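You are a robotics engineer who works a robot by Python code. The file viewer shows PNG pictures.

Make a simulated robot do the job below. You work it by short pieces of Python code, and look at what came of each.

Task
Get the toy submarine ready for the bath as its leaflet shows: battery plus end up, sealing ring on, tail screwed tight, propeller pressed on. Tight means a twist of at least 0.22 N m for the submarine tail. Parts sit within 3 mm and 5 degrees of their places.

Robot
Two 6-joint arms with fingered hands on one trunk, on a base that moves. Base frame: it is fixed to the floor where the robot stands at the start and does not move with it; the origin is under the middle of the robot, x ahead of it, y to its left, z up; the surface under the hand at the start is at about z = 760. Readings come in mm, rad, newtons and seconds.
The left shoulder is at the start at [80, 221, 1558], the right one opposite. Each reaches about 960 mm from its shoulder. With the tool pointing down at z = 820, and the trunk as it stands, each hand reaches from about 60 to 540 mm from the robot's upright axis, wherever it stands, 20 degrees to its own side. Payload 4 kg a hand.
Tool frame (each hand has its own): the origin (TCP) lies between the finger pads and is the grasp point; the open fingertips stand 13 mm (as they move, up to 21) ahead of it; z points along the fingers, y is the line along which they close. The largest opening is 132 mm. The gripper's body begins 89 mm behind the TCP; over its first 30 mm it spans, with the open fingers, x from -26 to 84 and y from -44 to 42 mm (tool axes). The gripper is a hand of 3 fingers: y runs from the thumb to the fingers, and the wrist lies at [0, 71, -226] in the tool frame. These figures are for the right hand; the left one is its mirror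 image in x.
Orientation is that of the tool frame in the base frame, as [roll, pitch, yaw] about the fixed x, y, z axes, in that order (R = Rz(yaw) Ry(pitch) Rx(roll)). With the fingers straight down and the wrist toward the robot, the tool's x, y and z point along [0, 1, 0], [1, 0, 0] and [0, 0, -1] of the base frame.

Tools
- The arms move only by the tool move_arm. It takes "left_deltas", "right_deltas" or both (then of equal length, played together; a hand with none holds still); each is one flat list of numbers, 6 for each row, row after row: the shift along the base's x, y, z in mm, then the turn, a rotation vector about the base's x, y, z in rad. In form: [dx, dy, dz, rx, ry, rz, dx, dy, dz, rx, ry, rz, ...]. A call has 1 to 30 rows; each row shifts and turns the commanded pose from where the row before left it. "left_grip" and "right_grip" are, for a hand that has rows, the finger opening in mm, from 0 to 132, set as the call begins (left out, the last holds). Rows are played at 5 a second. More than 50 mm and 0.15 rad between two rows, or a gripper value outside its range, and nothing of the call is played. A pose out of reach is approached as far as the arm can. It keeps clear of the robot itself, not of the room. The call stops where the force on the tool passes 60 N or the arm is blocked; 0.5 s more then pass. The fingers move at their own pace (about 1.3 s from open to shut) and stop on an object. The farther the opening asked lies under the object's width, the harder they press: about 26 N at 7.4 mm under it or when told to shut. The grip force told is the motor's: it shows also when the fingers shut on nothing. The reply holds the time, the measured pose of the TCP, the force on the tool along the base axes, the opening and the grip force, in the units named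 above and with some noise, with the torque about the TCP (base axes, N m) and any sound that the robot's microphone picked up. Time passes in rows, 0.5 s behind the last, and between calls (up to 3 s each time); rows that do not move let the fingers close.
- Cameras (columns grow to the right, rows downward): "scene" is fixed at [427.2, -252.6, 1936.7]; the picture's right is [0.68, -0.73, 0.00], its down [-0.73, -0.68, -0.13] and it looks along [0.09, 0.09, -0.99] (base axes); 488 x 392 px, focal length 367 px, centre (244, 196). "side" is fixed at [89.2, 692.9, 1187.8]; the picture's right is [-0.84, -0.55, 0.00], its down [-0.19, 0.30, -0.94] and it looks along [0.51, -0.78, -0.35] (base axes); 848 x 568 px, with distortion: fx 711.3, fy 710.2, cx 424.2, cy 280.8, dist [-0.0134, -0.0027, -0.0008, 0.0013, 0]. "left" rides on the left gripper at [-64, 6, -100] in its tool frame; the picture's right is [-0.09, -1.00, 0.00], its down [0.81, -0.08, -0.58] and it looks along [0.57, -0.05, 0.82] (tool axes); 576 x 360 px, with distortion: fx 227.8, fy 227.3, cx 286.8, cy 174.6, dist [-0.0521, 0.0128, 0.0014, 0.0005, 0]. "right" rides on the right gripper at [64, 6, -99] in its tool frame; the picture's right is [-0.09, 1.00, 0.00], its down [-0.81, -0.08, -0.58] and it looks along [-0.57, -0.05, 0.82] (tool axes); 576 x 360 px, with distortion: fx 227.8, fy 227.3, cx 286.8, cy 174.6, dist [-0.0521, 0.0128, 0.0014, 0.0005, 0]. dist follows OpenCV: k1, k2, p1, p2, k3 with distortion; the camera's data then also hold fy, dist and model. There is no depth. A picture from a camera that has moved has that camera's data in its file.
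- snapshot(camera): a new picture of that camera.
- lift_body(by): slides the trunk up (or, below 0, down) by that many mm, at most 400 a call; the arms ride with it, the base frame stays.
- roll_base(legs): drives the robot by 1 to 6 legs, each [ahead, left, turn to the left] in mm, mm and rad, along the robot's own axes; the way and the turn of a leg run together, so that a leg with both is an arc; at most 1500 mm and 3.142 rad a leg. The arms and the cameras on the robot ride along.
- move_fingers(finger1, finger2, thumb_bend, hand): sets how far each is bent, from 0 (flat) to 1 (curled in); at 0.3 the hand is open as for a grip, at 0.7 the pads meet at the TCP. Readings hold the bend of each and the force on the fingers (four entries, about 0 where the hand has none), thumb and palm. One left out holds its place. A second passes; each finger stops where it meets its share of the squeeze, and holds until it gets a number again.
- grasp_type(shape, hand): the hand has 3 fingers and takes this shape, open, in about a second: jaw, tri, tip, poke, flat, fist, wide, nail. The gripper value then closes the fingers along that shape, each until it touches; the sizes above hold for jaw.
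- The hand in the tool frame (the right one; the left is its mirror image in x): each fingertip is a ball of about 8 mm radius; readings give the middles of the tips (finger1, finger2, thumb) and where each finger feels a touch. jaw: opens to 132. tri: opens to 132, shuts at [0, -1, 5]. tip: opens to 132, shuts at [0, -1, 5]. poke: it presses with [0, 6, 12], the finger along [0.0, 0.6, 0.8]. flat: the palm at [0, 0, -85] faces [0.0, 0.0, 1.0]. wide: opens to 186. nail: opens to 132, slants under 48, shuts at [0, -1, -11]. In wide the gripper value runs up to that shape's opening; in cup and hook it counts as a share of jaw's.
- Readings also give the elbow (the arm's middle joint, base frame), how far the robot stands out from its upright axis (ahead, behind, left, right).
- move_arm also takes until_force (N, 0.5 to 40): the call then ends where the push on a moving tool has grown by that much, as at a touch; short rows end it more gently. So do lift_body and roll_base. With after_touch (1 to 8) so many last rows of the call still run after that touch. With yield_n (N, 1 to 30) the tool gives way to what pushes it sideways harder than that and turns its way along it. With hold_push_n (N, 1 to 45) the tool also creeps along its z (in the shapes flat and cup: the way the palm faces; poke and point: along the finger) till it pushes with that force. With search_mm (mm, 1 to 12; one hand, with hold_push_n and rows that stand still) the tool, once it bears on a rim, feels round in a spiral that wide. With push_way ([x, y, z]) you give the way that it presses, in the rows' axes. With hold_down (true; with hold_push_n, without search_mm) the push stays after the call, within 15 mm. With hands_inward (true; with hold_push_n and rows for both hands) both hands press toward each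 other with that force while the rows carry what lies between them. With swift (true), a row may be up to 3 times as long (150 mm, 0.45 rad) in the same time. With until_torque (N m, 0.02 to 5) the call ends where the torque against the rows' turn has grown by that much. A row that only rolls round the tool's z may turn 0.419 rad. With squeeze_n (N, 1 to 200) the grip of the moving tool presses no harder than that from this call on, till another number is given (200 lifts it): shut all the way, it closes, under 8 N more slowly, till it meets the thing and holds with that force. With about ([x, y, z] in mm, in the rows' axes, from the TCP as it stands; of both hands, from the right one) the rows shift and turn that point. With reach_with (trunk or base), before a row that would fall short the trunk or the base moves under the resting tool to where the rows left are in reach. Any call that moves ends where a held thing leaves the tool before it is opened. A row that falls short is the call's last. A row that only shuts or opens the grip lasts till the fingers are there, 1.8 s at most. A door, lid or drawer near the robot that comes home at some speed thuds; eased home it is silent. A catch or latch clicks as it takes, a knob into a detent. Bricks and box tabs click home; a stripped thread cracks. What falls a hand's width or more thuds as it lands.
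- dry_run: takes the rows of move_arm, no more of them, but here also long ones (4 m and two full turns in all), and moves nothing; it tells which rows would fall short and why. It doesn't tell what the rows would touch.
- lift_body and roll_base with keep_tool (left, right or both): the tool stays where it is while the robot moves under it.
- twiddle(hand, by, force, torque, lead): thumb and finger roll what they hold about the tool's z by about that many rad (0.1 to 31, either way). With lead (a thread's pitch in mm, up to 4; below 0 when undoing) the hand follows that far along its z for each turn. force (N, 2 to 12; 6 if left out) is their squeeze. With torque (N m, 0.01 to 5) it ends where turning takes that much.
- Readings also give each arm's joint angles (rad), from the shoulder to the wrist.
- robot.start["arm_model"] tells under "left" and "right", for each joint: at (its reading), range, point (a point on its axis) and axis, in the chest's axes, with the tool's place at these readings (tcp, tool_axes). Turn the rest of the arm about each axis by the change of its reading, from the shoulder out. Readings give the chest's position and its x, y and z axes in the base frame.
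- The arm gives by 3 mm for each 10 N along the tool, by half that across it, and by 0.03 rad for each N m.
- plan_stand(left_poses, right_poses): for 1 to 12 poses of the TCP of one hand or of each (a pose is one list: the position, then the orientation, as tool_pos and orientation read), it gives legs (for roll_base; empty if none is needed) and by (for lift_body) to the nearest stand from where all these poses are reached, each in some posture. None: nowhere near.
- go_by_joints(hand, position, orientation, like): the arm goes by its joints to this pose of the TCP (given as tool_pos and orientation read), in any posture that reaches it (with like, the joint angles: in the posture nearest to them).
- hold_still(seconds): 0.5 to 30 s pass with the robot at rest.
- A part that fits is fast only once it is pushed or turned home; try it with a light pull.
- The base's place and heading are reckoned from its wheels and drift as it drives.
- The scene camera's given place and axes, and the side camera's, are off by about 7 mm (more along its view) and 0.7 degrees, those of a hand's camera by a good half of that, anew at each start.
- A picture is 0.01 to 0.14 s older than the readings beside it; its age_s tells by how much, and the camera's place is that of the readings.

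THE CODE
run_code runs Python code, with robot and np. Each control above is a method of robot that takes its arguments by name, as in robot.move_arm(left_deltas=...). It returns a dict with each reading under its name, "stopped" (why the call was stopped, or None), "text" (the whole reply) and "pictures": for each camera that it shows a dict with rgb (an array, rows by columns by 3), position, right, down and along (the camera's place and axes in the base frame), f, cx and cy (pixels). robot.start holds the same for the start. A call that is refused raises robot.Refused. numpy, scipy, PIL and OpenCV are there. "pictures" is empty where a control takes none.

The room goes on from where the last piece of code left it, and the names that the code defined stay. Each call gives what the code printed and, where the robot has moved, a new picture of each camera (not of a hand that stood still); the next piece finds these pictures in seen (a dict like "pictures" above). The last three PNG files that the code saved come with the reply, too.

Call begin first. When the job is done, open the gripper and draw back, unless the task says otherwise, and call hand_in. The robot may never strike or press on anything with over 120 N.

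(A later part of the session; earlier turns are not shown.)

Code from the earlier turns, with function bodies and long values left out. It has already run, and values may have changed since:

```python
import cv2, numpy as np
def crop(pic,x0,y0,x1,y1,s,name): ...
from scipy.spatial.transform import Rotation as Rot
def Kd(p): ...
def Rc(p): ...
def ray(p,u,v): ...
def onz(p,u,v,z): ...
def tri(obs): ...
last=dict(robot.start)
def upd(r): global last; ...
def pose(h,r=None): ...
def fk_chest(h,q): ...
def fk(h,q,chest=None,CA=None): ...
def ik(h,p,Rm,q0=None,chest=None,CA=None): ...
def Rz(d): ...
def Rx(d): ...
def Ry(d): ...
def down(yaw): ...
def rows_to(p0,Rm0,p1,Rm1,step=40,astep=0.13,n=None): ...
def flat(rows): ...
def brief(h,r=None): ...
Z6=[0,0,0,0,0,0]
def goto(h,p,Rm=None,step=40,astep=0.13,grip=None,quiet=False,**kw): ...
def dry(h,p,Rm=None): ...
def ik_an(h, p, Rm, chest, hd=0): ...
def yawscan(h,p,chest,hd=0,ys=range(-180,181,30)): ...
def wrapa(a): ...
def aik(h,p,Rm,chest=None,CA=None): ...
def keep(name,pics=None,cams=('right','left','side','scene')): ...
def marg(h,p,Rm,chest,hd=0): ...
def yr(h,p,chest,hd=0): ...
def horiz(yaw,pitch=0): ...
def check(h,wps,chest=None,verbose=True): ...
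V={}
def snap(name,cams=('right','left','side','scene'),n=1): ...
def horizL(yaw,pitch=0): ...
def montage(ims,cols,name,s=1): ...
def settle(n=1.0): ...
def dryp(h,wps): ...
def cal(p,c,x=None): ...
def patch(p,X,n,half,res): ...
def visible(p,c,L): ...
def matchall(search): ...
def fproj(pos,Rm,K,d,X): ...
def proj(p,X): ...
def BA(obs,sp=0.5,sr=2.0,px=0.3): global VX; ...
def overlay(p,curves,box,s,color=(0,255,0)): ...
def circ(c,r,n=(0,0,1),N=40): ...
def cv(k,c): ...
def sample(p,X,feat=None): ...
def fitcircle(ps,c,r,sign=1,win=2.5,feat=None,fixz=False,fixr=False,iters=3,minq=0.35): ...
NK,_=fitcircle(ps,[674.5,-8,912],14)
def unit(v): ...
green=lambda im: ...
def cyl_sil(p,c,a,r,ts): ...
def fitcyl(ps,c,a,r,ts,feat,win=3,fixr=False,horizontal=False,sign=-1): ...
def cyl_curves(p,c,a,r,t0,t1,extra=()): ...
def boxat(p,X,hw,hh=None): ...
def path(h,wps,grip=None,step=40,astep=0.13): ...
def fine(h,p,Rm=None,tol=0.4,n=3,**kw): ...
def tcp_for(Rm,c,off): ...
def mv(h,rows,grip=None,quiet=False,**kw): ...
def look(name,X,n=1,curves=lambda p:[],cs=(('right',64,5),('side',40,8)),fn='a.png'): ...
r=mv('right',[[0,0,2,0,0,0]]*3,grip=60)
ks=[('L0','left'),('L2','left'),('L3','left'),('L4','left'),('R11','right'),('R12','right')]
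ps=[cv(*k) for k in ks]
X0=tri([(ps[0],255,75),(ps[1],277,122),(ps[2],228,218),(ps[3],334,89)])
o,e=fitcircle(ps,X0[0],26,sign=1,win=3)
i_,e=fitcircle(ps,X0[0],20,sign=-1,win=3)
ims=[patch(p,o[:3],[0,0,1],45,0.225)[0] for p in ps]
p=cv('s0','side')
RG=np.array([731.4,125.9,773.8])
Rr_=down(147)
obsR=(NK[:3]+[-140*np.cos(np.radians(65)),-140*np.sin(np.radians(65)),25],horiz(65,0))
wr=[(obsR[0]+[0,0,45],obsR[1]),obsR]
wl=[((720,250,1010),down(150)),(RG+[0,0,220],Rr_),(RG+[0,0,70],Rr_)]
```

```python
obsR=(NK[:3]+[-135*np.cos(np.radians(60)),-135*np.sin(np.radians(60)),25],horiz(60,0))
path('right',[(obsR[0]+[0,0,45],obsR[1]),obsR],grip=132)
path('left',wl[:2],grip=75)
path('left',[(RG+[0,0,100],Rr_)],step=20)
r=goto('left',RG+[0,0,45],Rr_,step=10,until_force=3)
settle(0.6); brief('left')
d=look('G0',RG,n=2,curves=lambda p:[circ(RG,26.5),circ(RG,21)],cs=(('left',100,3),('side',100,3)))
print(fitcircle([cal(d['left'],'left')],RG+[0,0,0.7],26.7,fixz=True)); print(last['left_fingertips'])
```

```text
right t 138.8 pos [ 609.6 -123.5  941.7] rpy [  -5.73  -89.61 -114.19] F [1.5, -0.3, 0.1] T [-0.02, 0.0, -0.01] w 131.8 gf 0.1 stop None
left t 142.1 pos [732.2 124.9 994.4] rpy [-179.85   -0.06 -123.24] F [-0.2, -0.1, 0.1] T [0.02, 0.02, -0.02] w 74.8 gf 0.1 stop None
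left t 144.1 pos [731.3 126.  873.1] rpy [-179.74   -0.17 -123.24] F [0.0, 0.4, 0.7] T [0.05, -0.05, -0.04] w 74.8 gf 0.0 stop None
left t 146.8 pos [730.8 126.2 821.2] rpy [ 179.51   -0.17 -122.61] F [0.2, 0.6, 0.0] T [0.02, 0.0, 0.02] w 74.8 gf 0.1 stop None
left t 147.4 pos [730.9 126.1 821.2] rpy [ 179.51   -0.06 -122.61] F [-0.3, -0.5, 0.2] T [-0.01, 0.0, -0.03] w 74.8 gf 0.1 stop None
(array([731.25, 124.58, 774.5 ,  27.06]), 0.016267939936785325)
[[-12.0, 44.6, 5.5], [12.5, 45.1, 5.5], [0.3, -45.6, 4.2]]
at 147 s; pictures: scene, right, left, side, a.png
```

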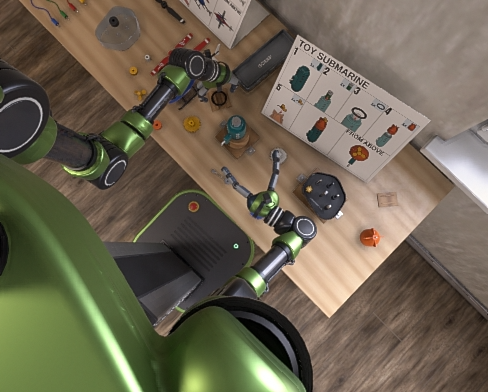

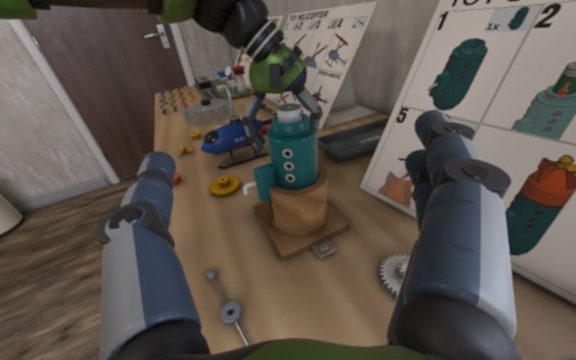

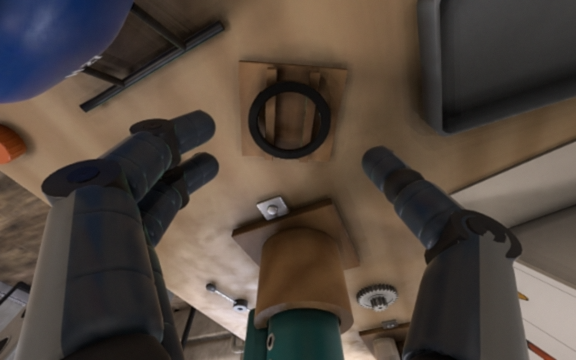

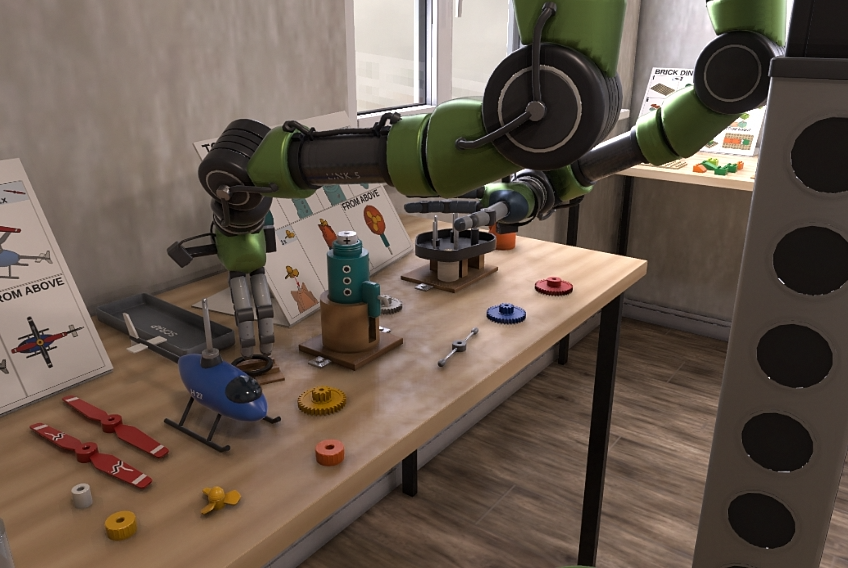

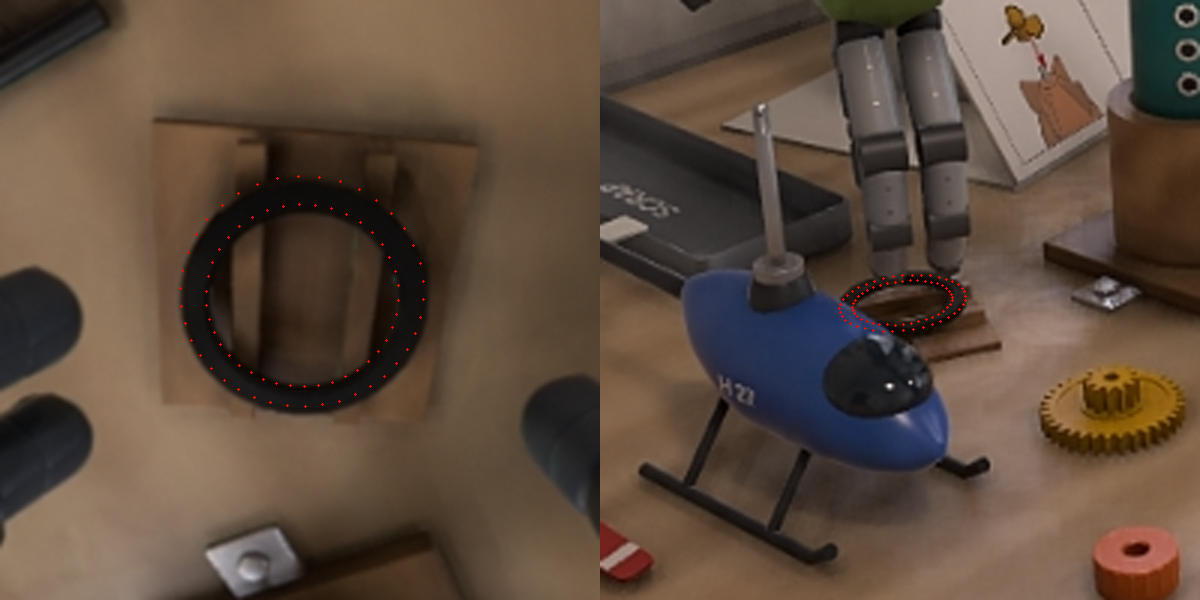

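```python
RG=np.array([731.3,125.3,774.8])
pg=RG+1.1*Rr_[:,1]+[0,0,4.3]
r=goto('left',pg+[0,0,8],Rr_,step=8,grip=68,until_force=3)
settle(0.5)
r=goto('left',pg,Rr_,step=3,until_force=3); settle(0.5); brief('left')
e=pg-pose('left')[0]; print(e)
if np.linalg.norm(e)>0.8: mv('left',[list(e*0.8)+[0,0,0]],until_force=3); settle(0.5); brief('left')
d=look('G1',RG,n=1,curves=lambda p:[circ(RG,27),circ(RG,21)],cs=(('left',100,3),('side',50,6)))
print(fitcircle([cal(d['left'],'left')],RG,27,fixz=True),fitcircle([cal(d['left'],'left'),cal(V['G0']['left'],'left')],RG,27))
```

```text
left t 149.2 pos [730.5 126.4 785.7] rpy [-179.97    0.11 -123.13] F [-0.5, -1.2, -1.1] T [0.01, 0.0, 0.0] w 67.6 gf 0.0 stop None
left t 150.8 pos [730.7 125.9 778.9] rpy [-179.97    0.11 -123.13] F [0.8, -0.3, -0.2] T [0.0, -0.03, 0.05] w 67.6 gf 0.0 stop None
left t 151.3 pos [730.7 125.7 778.8] rpy [-179.97    0.11 -123.13] F [-0.3, 0.4, -0.2] T [0.0, 0.01, 0.02] w 67.6 gf 0.0 stop None
[-0.32  0.2   0.3 ]
(array([730.61, 125.36, 774.8 ,  27.16]), 0.09803936680243375) (array([730.94, 124.5 , 774.02,  27.16]), 0.30006394277532067)
at 151 s; pictures: scene, left, side, a.png
```

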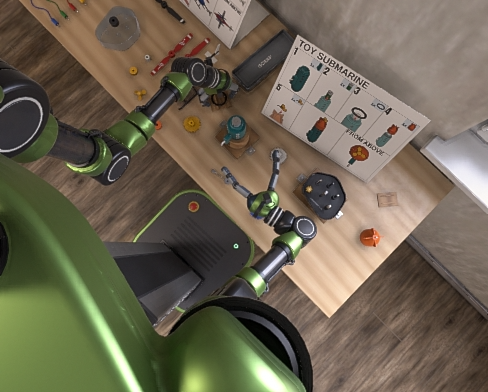

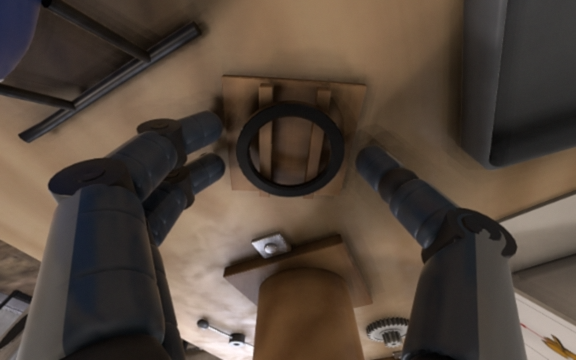

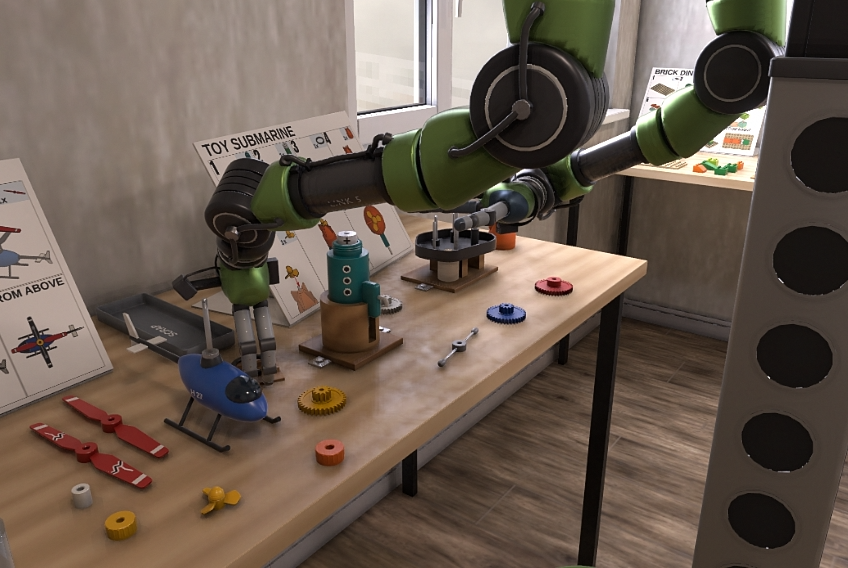

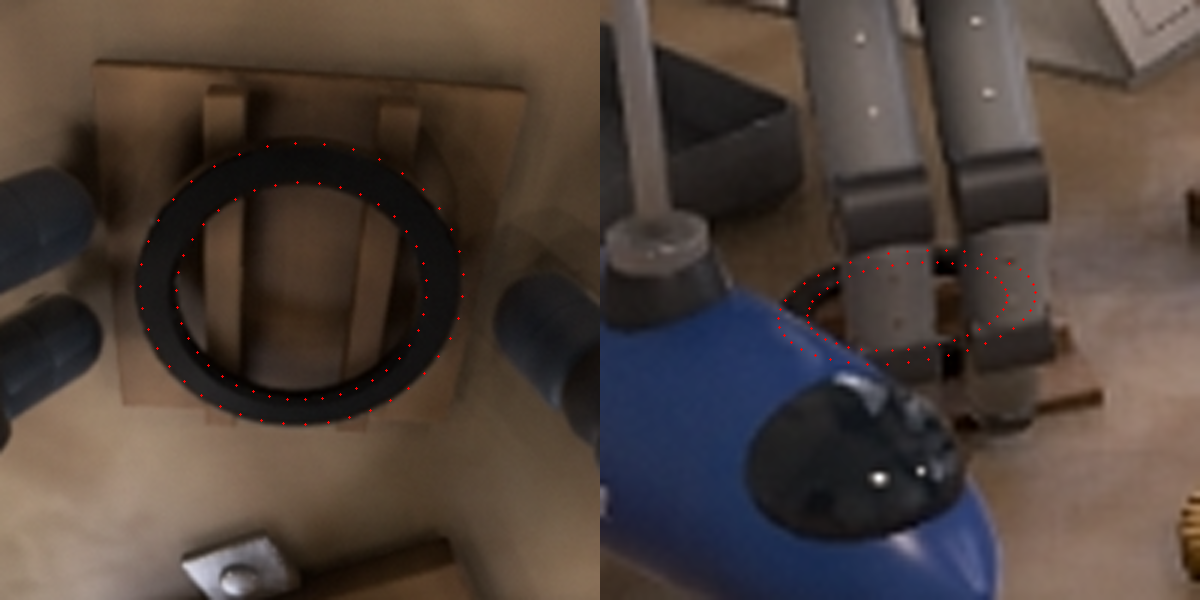

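```python
r=mv('left',[Z6]*8,grip=0,squeeze_n=6)
print(r['left_fingertips'],r['left_finger forces'],r.get('left_touch'),r.get('left_mean force'))
snap('G2',cams=('left',))
r=mv('left',[[0,0,3,0,0,0]]*3+[[0,0,6,0,0,0]]*3); settle(0.6)
print(last['left_fingertips'],last['left_finger forces'],last.get('left_touch'),last.get('left_mean force'))
tp,tR=pose('left'); c0=tp+tR@[0,-1,4.3]
d=look('G3',c0,n=2,curves=lambda p:[circ(c0,27),circ(c0,21)],cs=(('left',100,3),('side',50,6)))
x,e=fitcircle([cal(d['left'],'left')],c0,27.15,fixr=True); print(tR.T@(x[:3]-tp),e)
```

```text
left t 153.7 pos [730.7 125.8 778.9] rpy [-179.97    0.11 -123.13] F [-0.3, 0.2, 0.0] T [-0.02, -0.01, -0.06] w 47.6 gf 6.4 stop None
[[-12.0, 32.6, 5.0], [11.7, 32.1, 4.2], [0.3, -31.8, 4.2]] [3.3, 2.8, 0.1, 0.1, 6.1, 0.1] [[-10.0, 26.5, 4.9], [8.5, 26.7, 5.9], [-0.1, -26.7, 4.5]] [0.13, -0.17, 0.08]
left t 155.3 pos [728.8 127.  804.7] rpy [-179.97    0.17 -123.13] F [0.1, -0.4, -0.1] T [0.02, 0.01, 0.04] w 47.4 gf 5.8 stop None
[[-12.0, 32.6, 5.0], [11.7, 32.1, 4.2], [0.3, -31.8, 4.2]] [3.2, 2.8, 0.0, 0.1, 5.8, 0.1] [[-10.2, 27.1, 5.0], [9.1, 26.2, 4.8], [-0.9, -24.6, 4.7]] [-0.12, 0.28, 0.03]
[ 0.63 -1.04  3.79] 0.08812783417346814
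at 156 s; pictures: scene, left, side, a.png
```

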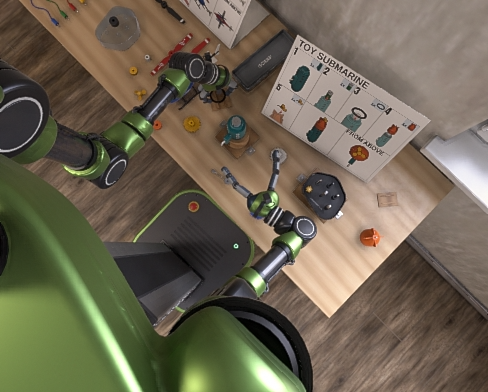

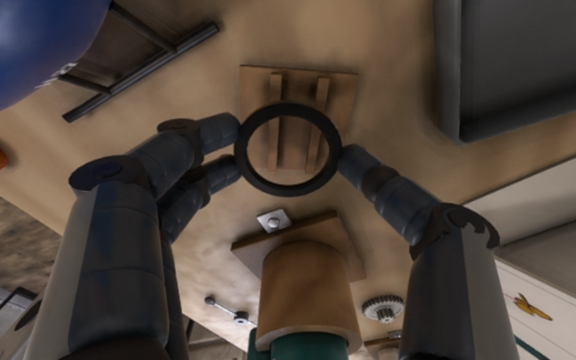

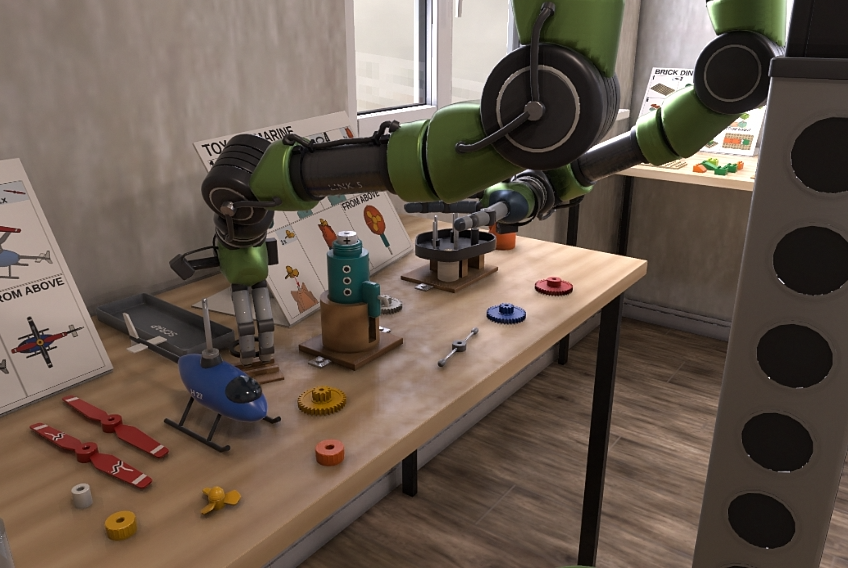

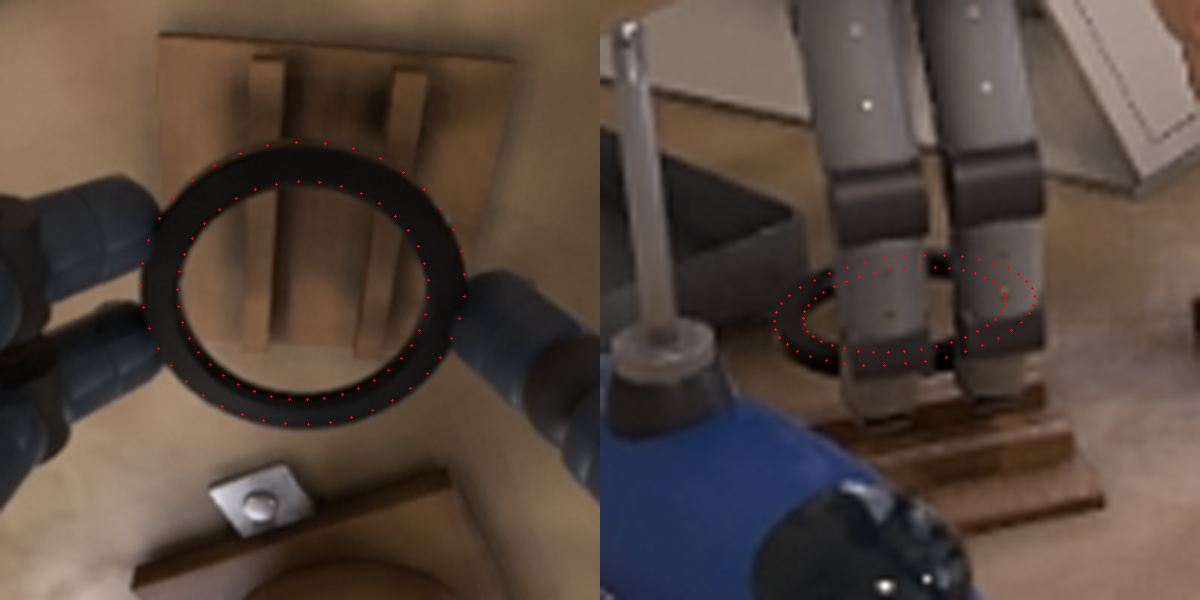

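```python
rt=np.array([0.5,-1,4.2]); Rn=down(115)
wl=[(RG+[0,0,200],Rr_),(NK[:3]+[0,0,60],Rn),(tcp_for(Rn,NK[:3]+[0,0,22],rt),Rn)]
if dryp('left',wl):
    path('left',wl[:2],step=25,astep=0.08); goto('left',*wl[2],step=8,until_force=2); settle(0.6); brief('left')
    tp,tR=pose('left'); c0=tp+tR@rt
    d=look('G4',c0-[0,0,10],n=2,curves=lambda p:[circ(c0,27),circ(c0,21),circ(NK[:3],14.2)],cs=(('left',75,3),('side',45,5),('right',45,5)))
    x,e=fitcircle([cal(d['left'],'left')],c0,27.15,fixr=True); print(tR.T@(x[:3]-tp),e,x)
```

```text
dry: every row is in reach
left t 159.7 pos [673.5  -7.5 977.2] rpy [-179.97   -0.23 -154.64] F [-0.2, -0.1, 0.5] T [0.02, -0.03, -0.01] w 47.4 gf 6.0 stop None
left t 161.6 pos [676.9  -8.  939.3] rpy [-179.79    0.06 -154.76] F [-1.0, -0.5, -0.3] T [0.02, 0.01, -0.03] w 47.4 gf 6.2 stop None
left t 162.2 pos [676.9  -8.  939.3] rpy [-179.79    0.06 -154.76] F [0.9, 0.0, 0.8] T [0.0, 0.01, 0.02] w 47.4 gf 5.4 stop None
[-1.45 -1.04  4.56] 0.07672639504891876 [678.67  -8.34 934.74  27.15]
at 162 s; pictures: scene, left, side, a.png
```

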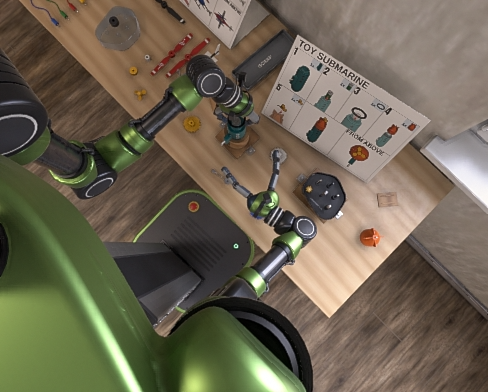

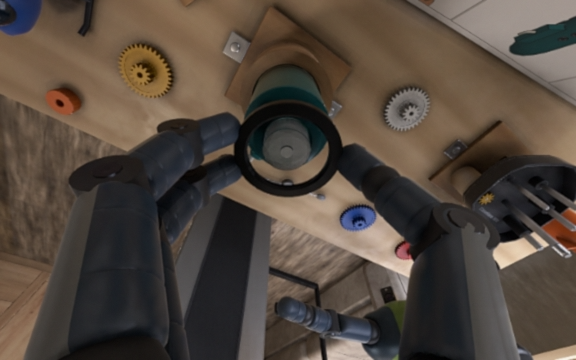

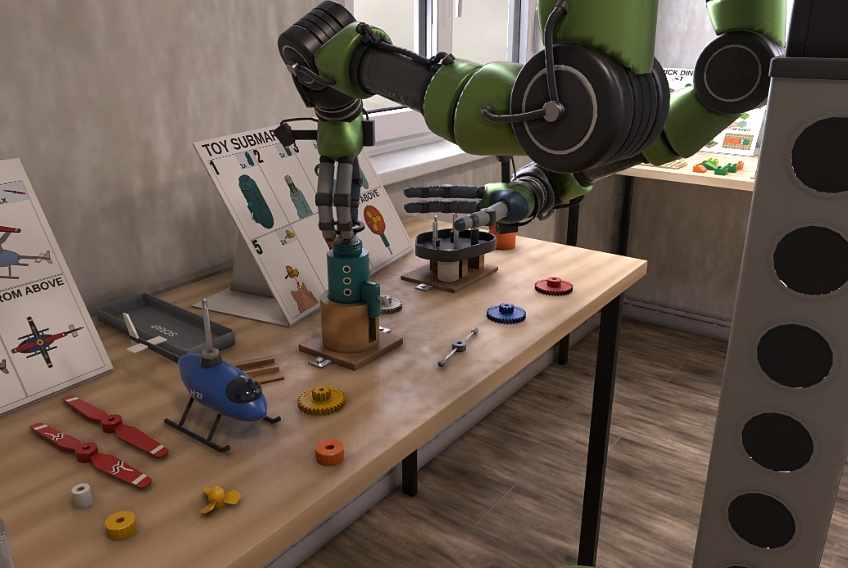

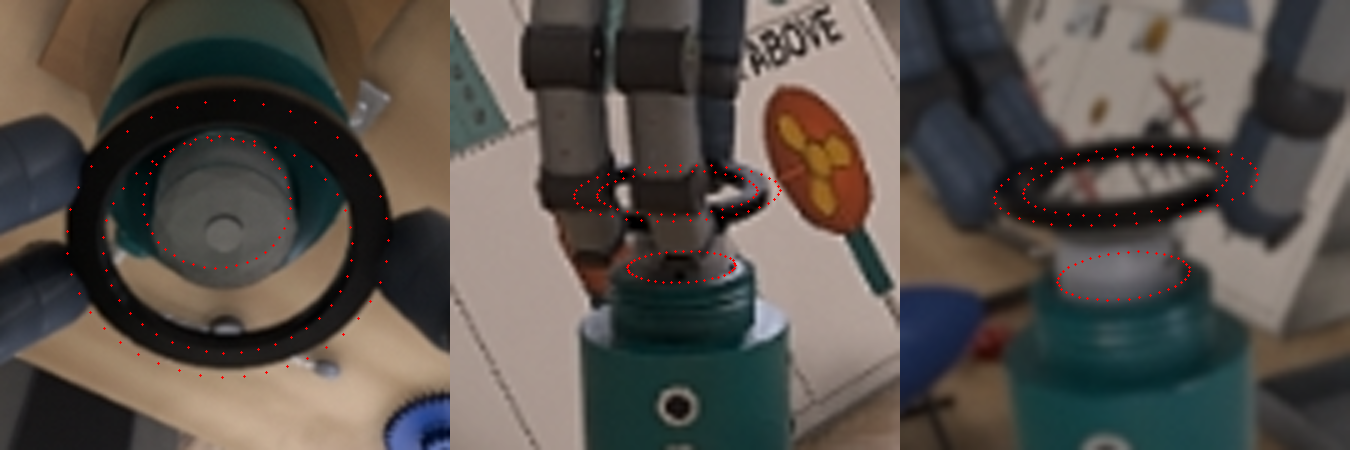

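```python
for k in['G0','G1','G3','G4','L0','L3']:
    tp,tR=V[k]['left_pose']; p=V[k]['left']; print(k,tR.T@(p['position']-tp),tR.T@p['along']*100)
for i in range(3):
    settle(0.5); tp,tR=pose('left'); p=robot.snapshot(camera='left')['pictures']['left']; print(tp,p['position'],tR.T@(p['position']-tp))
montage([V[k]['left']['rgb'][85:215,215:365] for k in['G3','G4']],2,'a.png',4)
```

```text
G0 [-63.78   4.92 -98.93] [57.36 -5.51 81.74]
G1 [ -64.1     5.58 -100.08] [57.23 -5.07 81.85]
G3 [-63.81   3.84 -99.77] [57.34 -5.38 81.75]
G4 [-65.72   3.75 -99.25] [57.23 -5.14 81.84]
L0 [ -67.11    6.17 -101.04] [57.21 -5.51 81.84]
L3 [-65.22   4.69 -97.85] [57.24 -5.35 81.81]
[676.9  -7.9 939.3] [ 734.5   23.7 1038.6] [-65.68   3.66 -99.25]
[676.9  -8.  939.3] [ 734.5   23.7 1038.7] [-65.82   3.75 -99.28]
[676.9  -8.  939.3] [ 734.5   23.7 1038.7] [-65.82   3.75 -99.28]
at 164 s; pictures: scene, side, a.png
```

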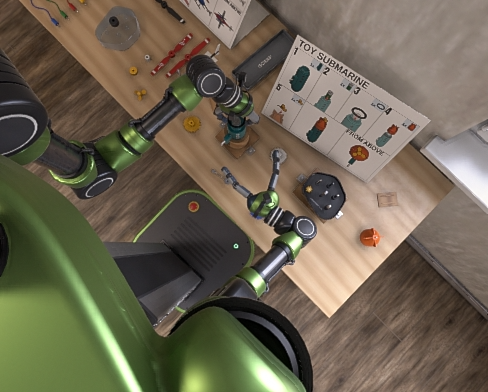

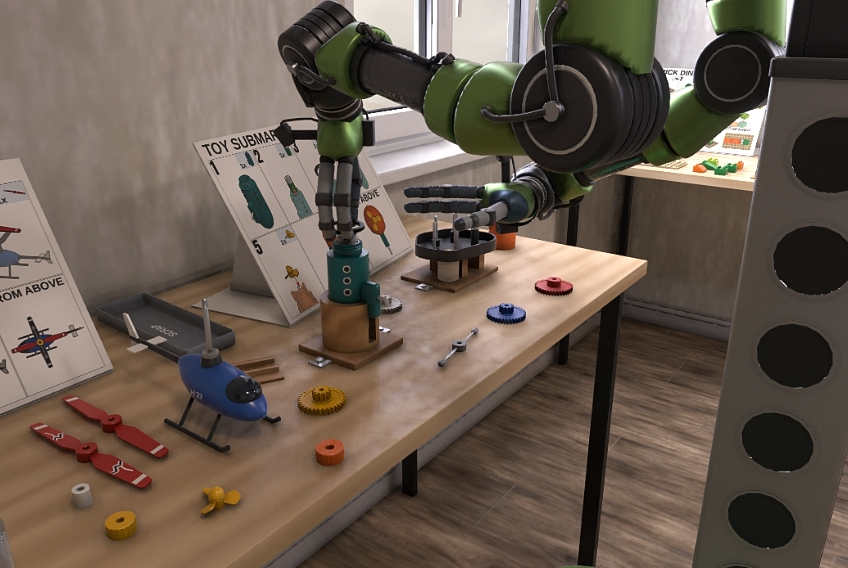

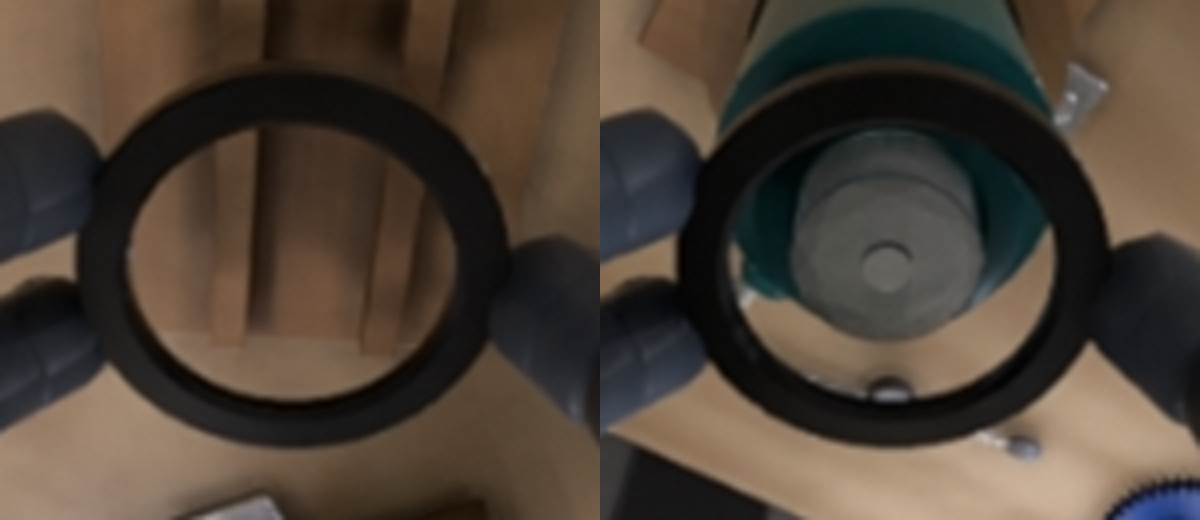

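```python
OFF={}
for h in('left','right'):
    A=[];Q=[]
    for k,d in V.items():
        if h in d:
            tp,tR=d[h+'_pose']; A.append(tR.T@(d[h]['position']-tp)); Q.append(tR.T@Rc(d[h]))
    A=np.unique(np.round(A,1),axis=0); Rq=Rot.from_matrix(np.array(Q)); m=Rq.mean()
    OFF[h]=(A.mean(0),m.as_matrix()); print(h,len(A),A.mean(0),A.std(0),(Rq*m.inv()).as_rotvec().std(0)*1e3)
def campose(h,p=None):
    p=p or robot.snapshot(camera=h)['pictures'][h]
    u,s,vt=np.linalg.svd(Rc(p)); tR=u@vt@OFF[h][1].T
    return np.array(p['position'])-tR@OFF[h][0],tR
for k,c in [('R12','right'),('R13','right'),('R11','right'),('L1','left'),('L3','left'),('L0','left')]:
    p=cal(V[k][c],c); x=fitcircle([p],NK[:3],14.2,fixz=True)[0]
    print(k,x[:2]-NK[:2],'tool-cam',V[k][c+'_pose'][0]-campose(c,V[k][c])[0])
for k in['G3','G4']:
    tp,tR=campose('left',V[k]['left']); x,e=fitcircle([cal(V[k]['left'],'left')],tp+tR@rt,27.15,fixr=True); print(k,tp,tR.T@(x[:3]-tp),x)
```

```text
left 26 [-64.31   4.9  -99.82] [1.08 0.99 1.  ] [1.32 0.98 1.4 ]
right 28 [ 64.07   5.75 -98.53] [1.04 0.88 0.54] [1.6  1.14 1.17]
R12 [-0.36  0.02] tool-cam [-0.83  1.9   0.09]
R13 [-0.88 -0.31] tool-cam [0.66 0.81 1.32]
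R11 [ 0.68 -0.41] tool-cam [-1.06  0.92  0.07]
L1 [ 0.75 -0.67] tool-cam [-1.88  0.44  0.21]
L3 [0.23 0.01] tool-cam [-1.76  1.27  0.36]
L0 [ 0.79 -0.21] tool-cam [-2.88 -1.05 -1.17]
G3 [729.52 125.8  804.81] [0.04 0.07 3.79] [729.44 125.81 801.02  27.15]
G4 [678.62  -8.22 938.69] [ 0.04 -0.12  3.94] [678.65  -8.35 934.74  27.15]
at 164 s; pictures: none, as the robot has not moved
```

```python
rt=np.array([0.04,0,3.9])
mv('left',[[-1.6,0.25,0,0,0,0]]*2,quiet=True)
mv('left',[[0,0,-3.3,0,0,0]]*4,until_force=1.5); settle(0.6)
tp,tR=campose('left'); c0=tp+tR@rt; print(c0)
d=look('G5',c0-[0,0,5],n=2,curves=lambda p:[circ(c0,27),circ(NK[:3]-[0,0,15],27),circ(NK[:3]-[0,0,4],20)],cs=(('left',80,4),('side',40,8),('right',40,8)))
```

```text
left t 165.8 pos [675.1  -7.2 926.8] rpy [-179.79    0.06 -154.76] F [-0.2, 0.1, -0.8] T [0.03, 0.02, -0.05] w 47.4 gf 6.6 stop None
[674.1   -8.17 922.47]
at 166 s; pictures: scene, left, side, a.png
```

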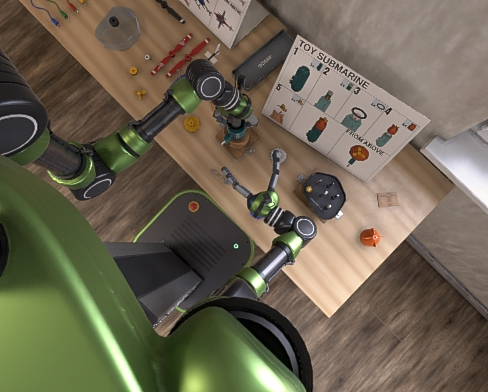

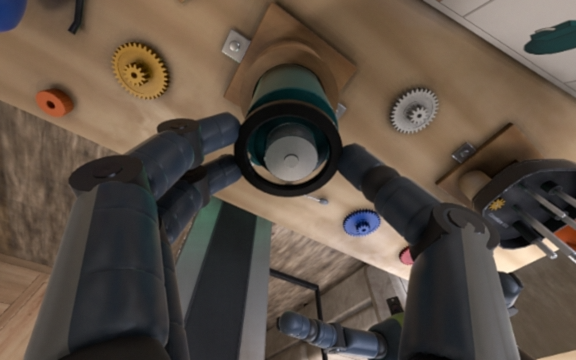

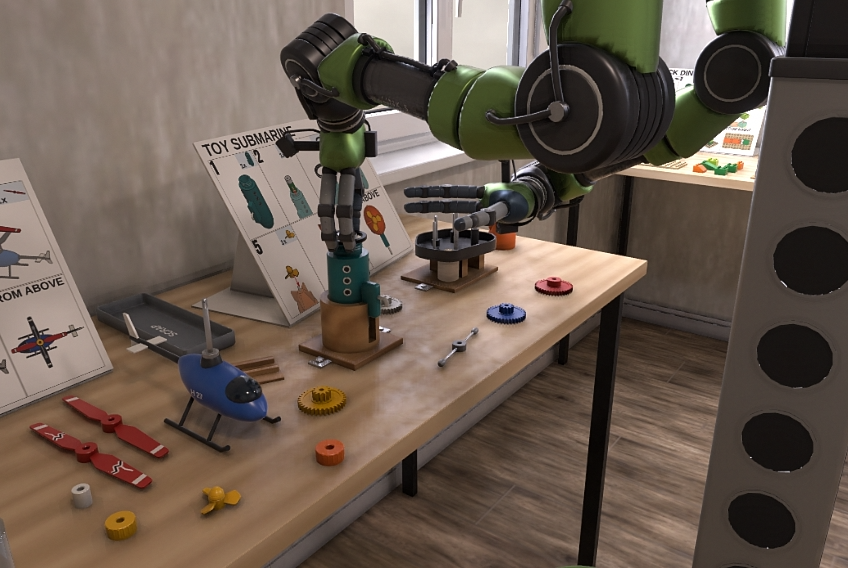

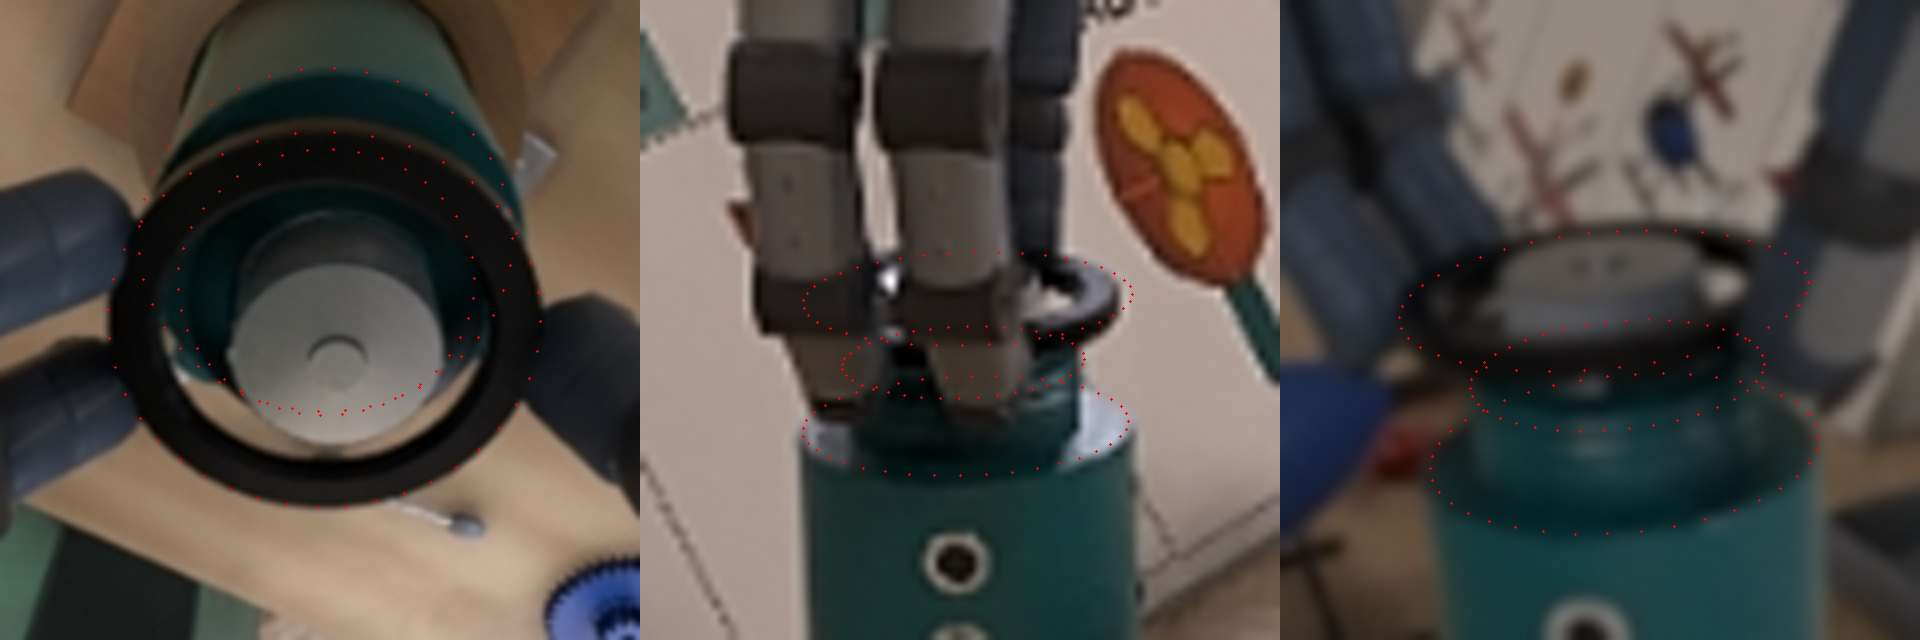

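```python
mv('left',[[-0.2,-0.6,0,0,0,0]],quiet=True)
r=mv('left',[[0,0,-1.5,0,0,0]]*12,until_force=1.5); settle(0.6); print(last['left_mean force'],last['left_finger forces'],last.get('left_touch'))
tp,tR=campose('left'); c0=tp+tR@rt; print(c0)
d=look('G6',NK[:3]-[0,0,8],n=2,curves=lambda p:[circ(c0,27)],cs=(('left',80,4),('side',40,8),('right',40,8)))
```

```text
left t 168.7 pos [673.5  -7.1 918.5] rpy [-179.79    0.11 -154.76] F [-0.4, -0.2, 0.9] T [-0.01, 0.04, 0.01] w 47.4 gf 6.3 stop stopped in row 7 (left hand): the force on the tool changed by as much as was asked; the commanded pose now lies on the row's line, as far along as the tool got
   >> ["stopped in row 7 (left hand): the force on the tool changed by as much as was asked; the commanded pose now lies on the row's line, as far along as the tool got"]
[0.22, -0.2, 0.72] [3.2, 2.7, 0.1, 0.1, 6.1, 0.0] [[-10.7, 27.0, 5.3], [8.6, 26.2, 4.6], [-0.7, -26.7, 3.4]]
[673.53  -7.54 915.51]
at 169 s; pictures: scene, left, side, a.png
```

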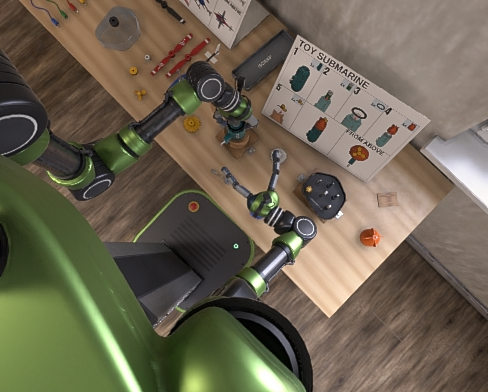

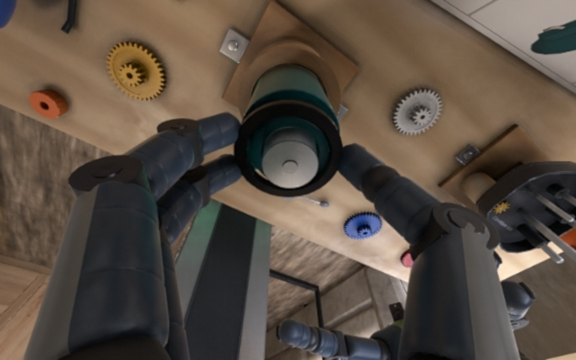

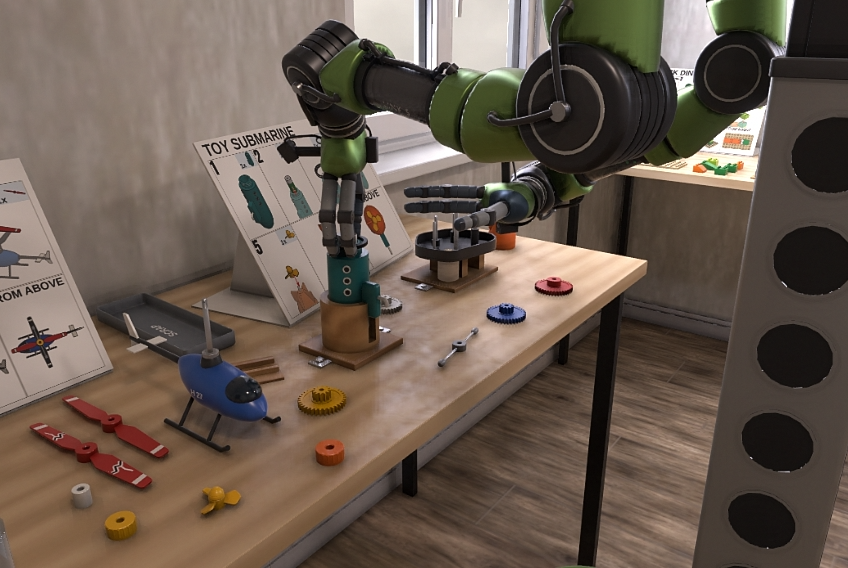

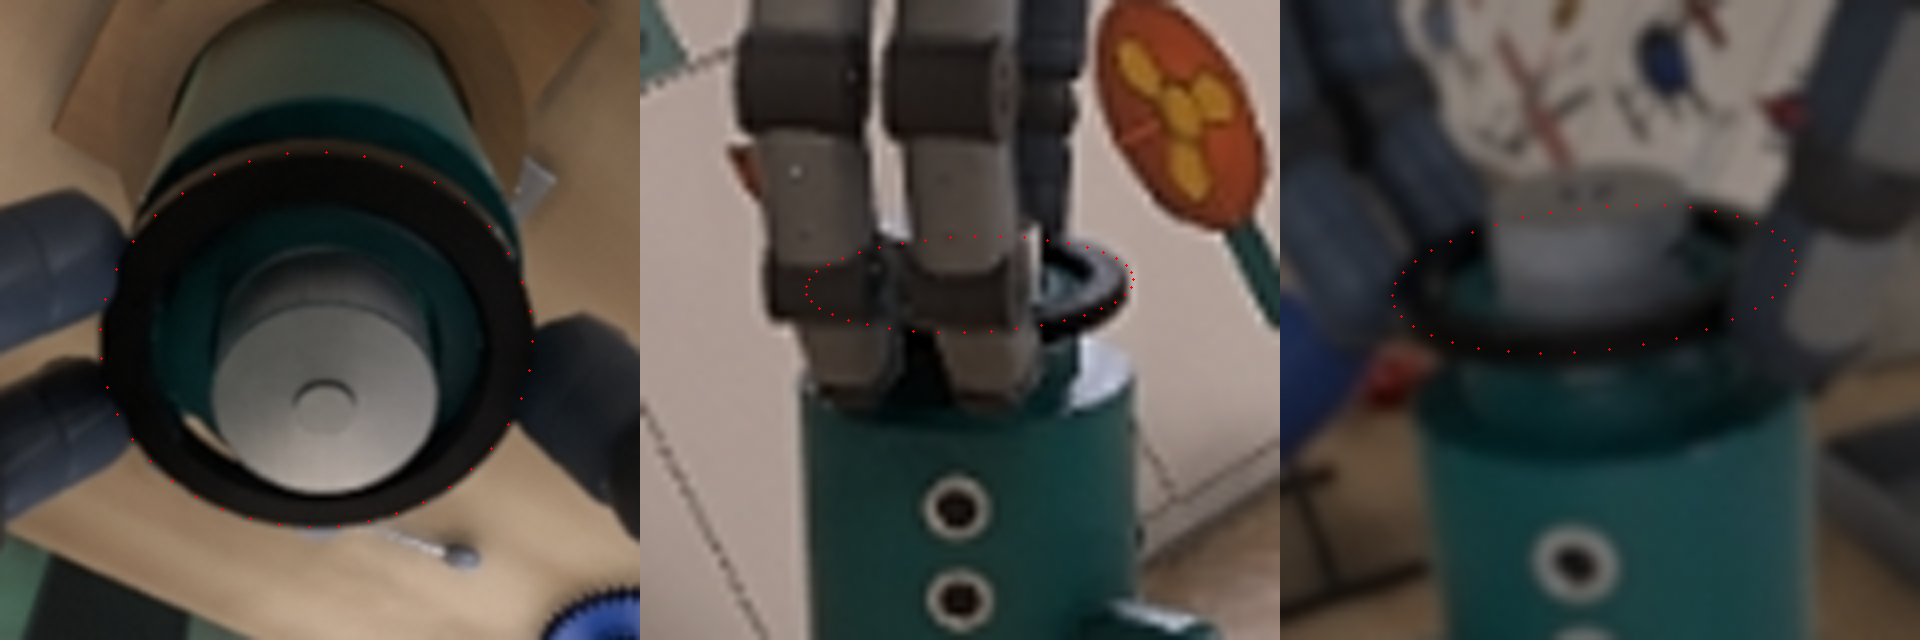

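```python
mv('left',[[0,0,1,0,0,0],[1.0,-0.6,0,0,0,0]],quiet=True)
r=mv('left',[[0,0,-1.2,0,0,0]]*10,until_force=1.5); settle(0.6); print(last['left_mean force'],last['left_finger forces'],last.get('left_touch'))
tp,tR=campose('left'); c0=tp+tR@rt; print(c0)
d=look('G7',NK[:3]-[0,0,8],n=2,curves=lambda p:[circ(c0,27)],cs=(('left',80,4),('side',40,8),('right',40,8)))
```

```text
left t 172.2 pos [674.7  -6.9 908.2] rpy [-179.79    0.11 -154.76] F [-0.7, 0.1, 0.7] T [-0.02, -0.01, 0.02] w 47.8 gf 6.4 stop None
[0.13, 0.14, 0.71] [3.8, 2.7, 0.0, 0.0, 6.3, 0.0] [[-10.1, 26.6, 4.6], [8.7, 26.5, 5.9], [-0.7, -25.3, 4.4]]
[674.93  -8.41 905.57]
at 173 s; pictures: scene, left, side, a.png
```

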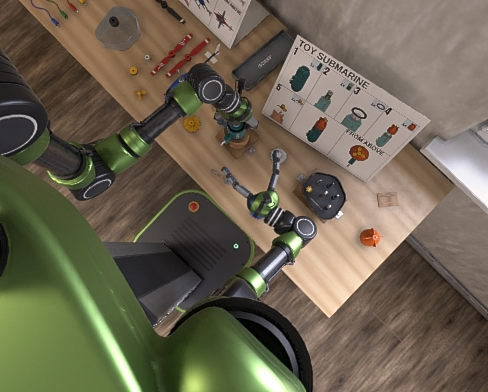

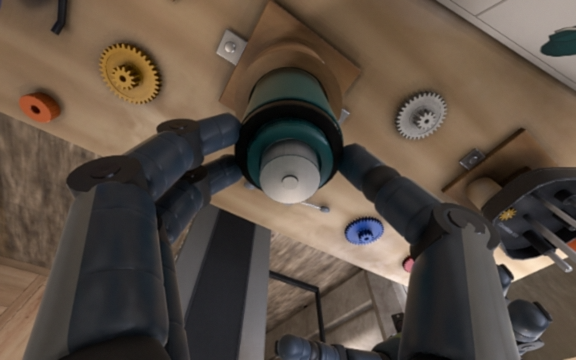

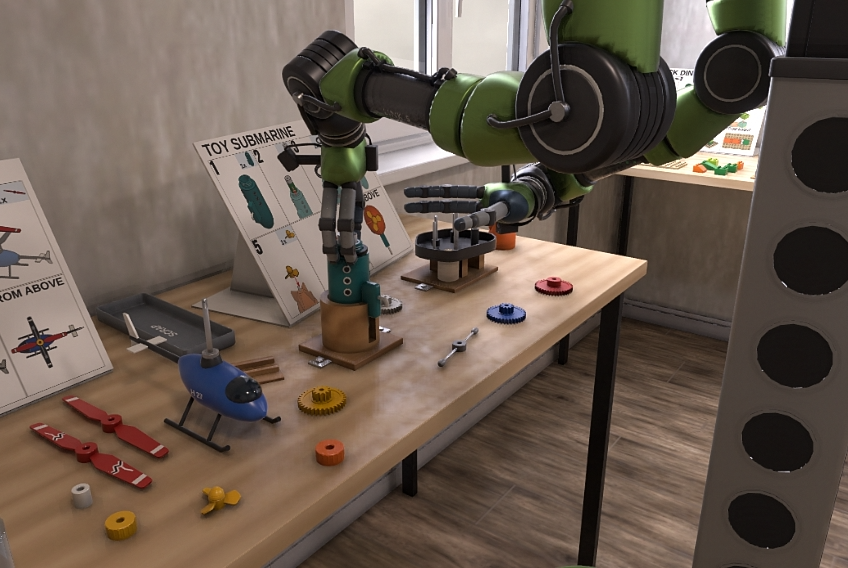

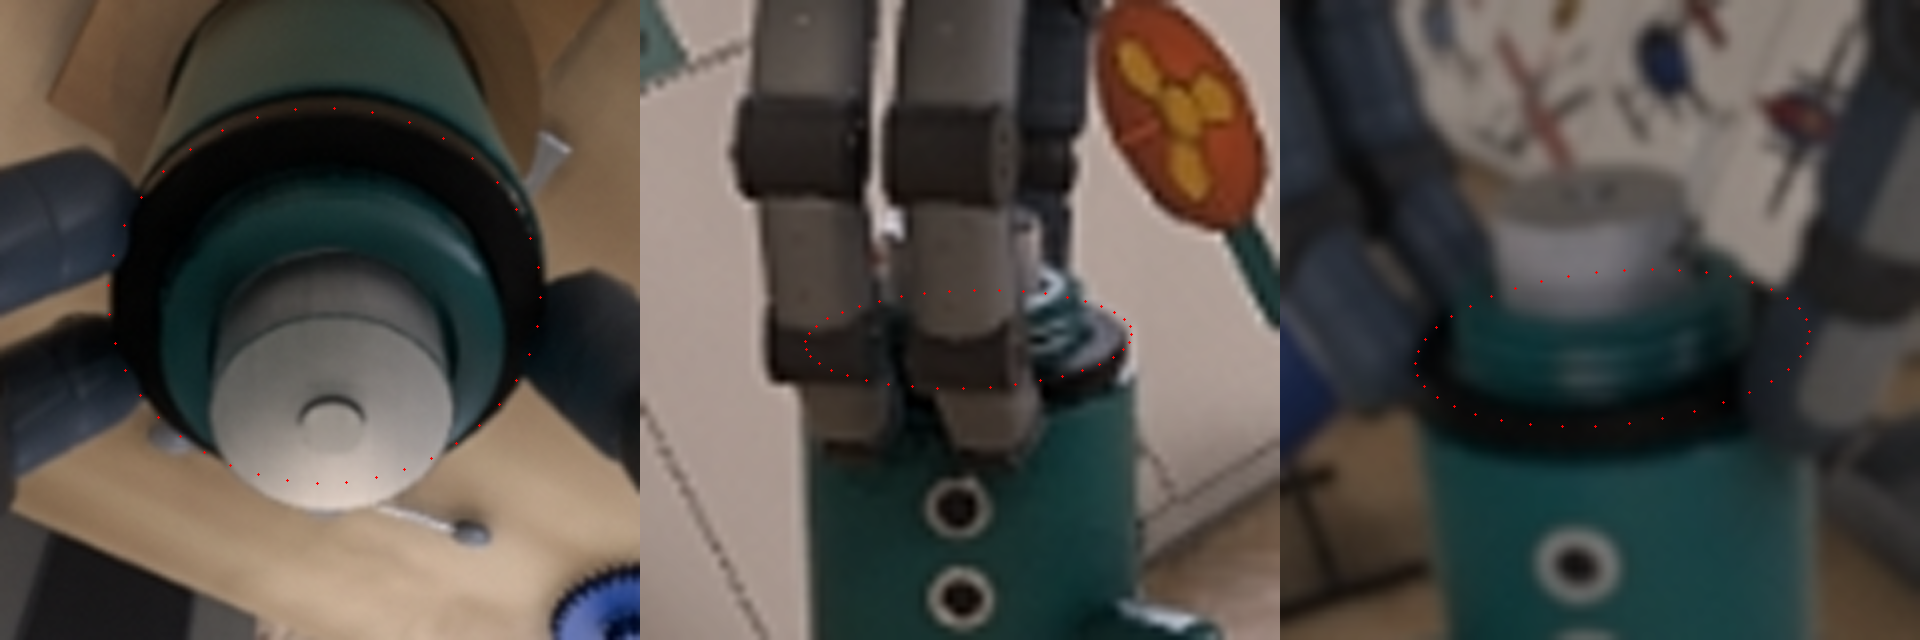

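```python
r=mv('left',[[0,0,-0.8,0,0,0]]*3,until_force=1.5); settle(0.5); print(last['left_mean force'])
mv('left',[Z6]*3,grip=62)
mv('left',[Z6]*2,grip=85,quiet=True)
mv('left',[[0,0,10,0,0,0]]*6); settle(0.5)
d=look('G8',NK[:3]-[0,0,8],n=2,curves=lambda p:[circ(NK[:3]-[0,0,12.5],27)],cs=(('left',64,5),('side',40,8),('right',40,8)))
```

```text
left t 174.1 pos [674.8  -7.4 908.9] rpy [-179.79    0.06 -154.76] F [-0.6, -0.3, 0.8] T [-0.03, -0.01, 0.0] w 47.4 gf 6.1 stop stopped in row 3 (left hand): the force on the tool changed by as much as was asked; the commanded pose now lies on the row's line, as far along as the tool got
   >> ["stopped in row 3 (left hand): the force on the tool changed by as much as was asked; the commanded pose now lies on the row's line, as far along as the tool got"]
[0.05, -0.25, 0.68]
left t 176.2 pos [674.8  -7.4 908.7] rpy [-179.79    0.11 -154.76] F [0.1, 0.4, -0.5] T [-0.03, 0.02, -0.03] w 61.5 gf 0.1 stop None
left t 179.0 pos [673.7  -8.1 966.9] rpy [-179.79    0.11 -154.76] F [0.0, -0.3, 0.5] T [-0.05, -0.01, -0.01] w 83.9 gf 0.0 stop None
at 180 s; pictures: scene, left, side, a.png
```

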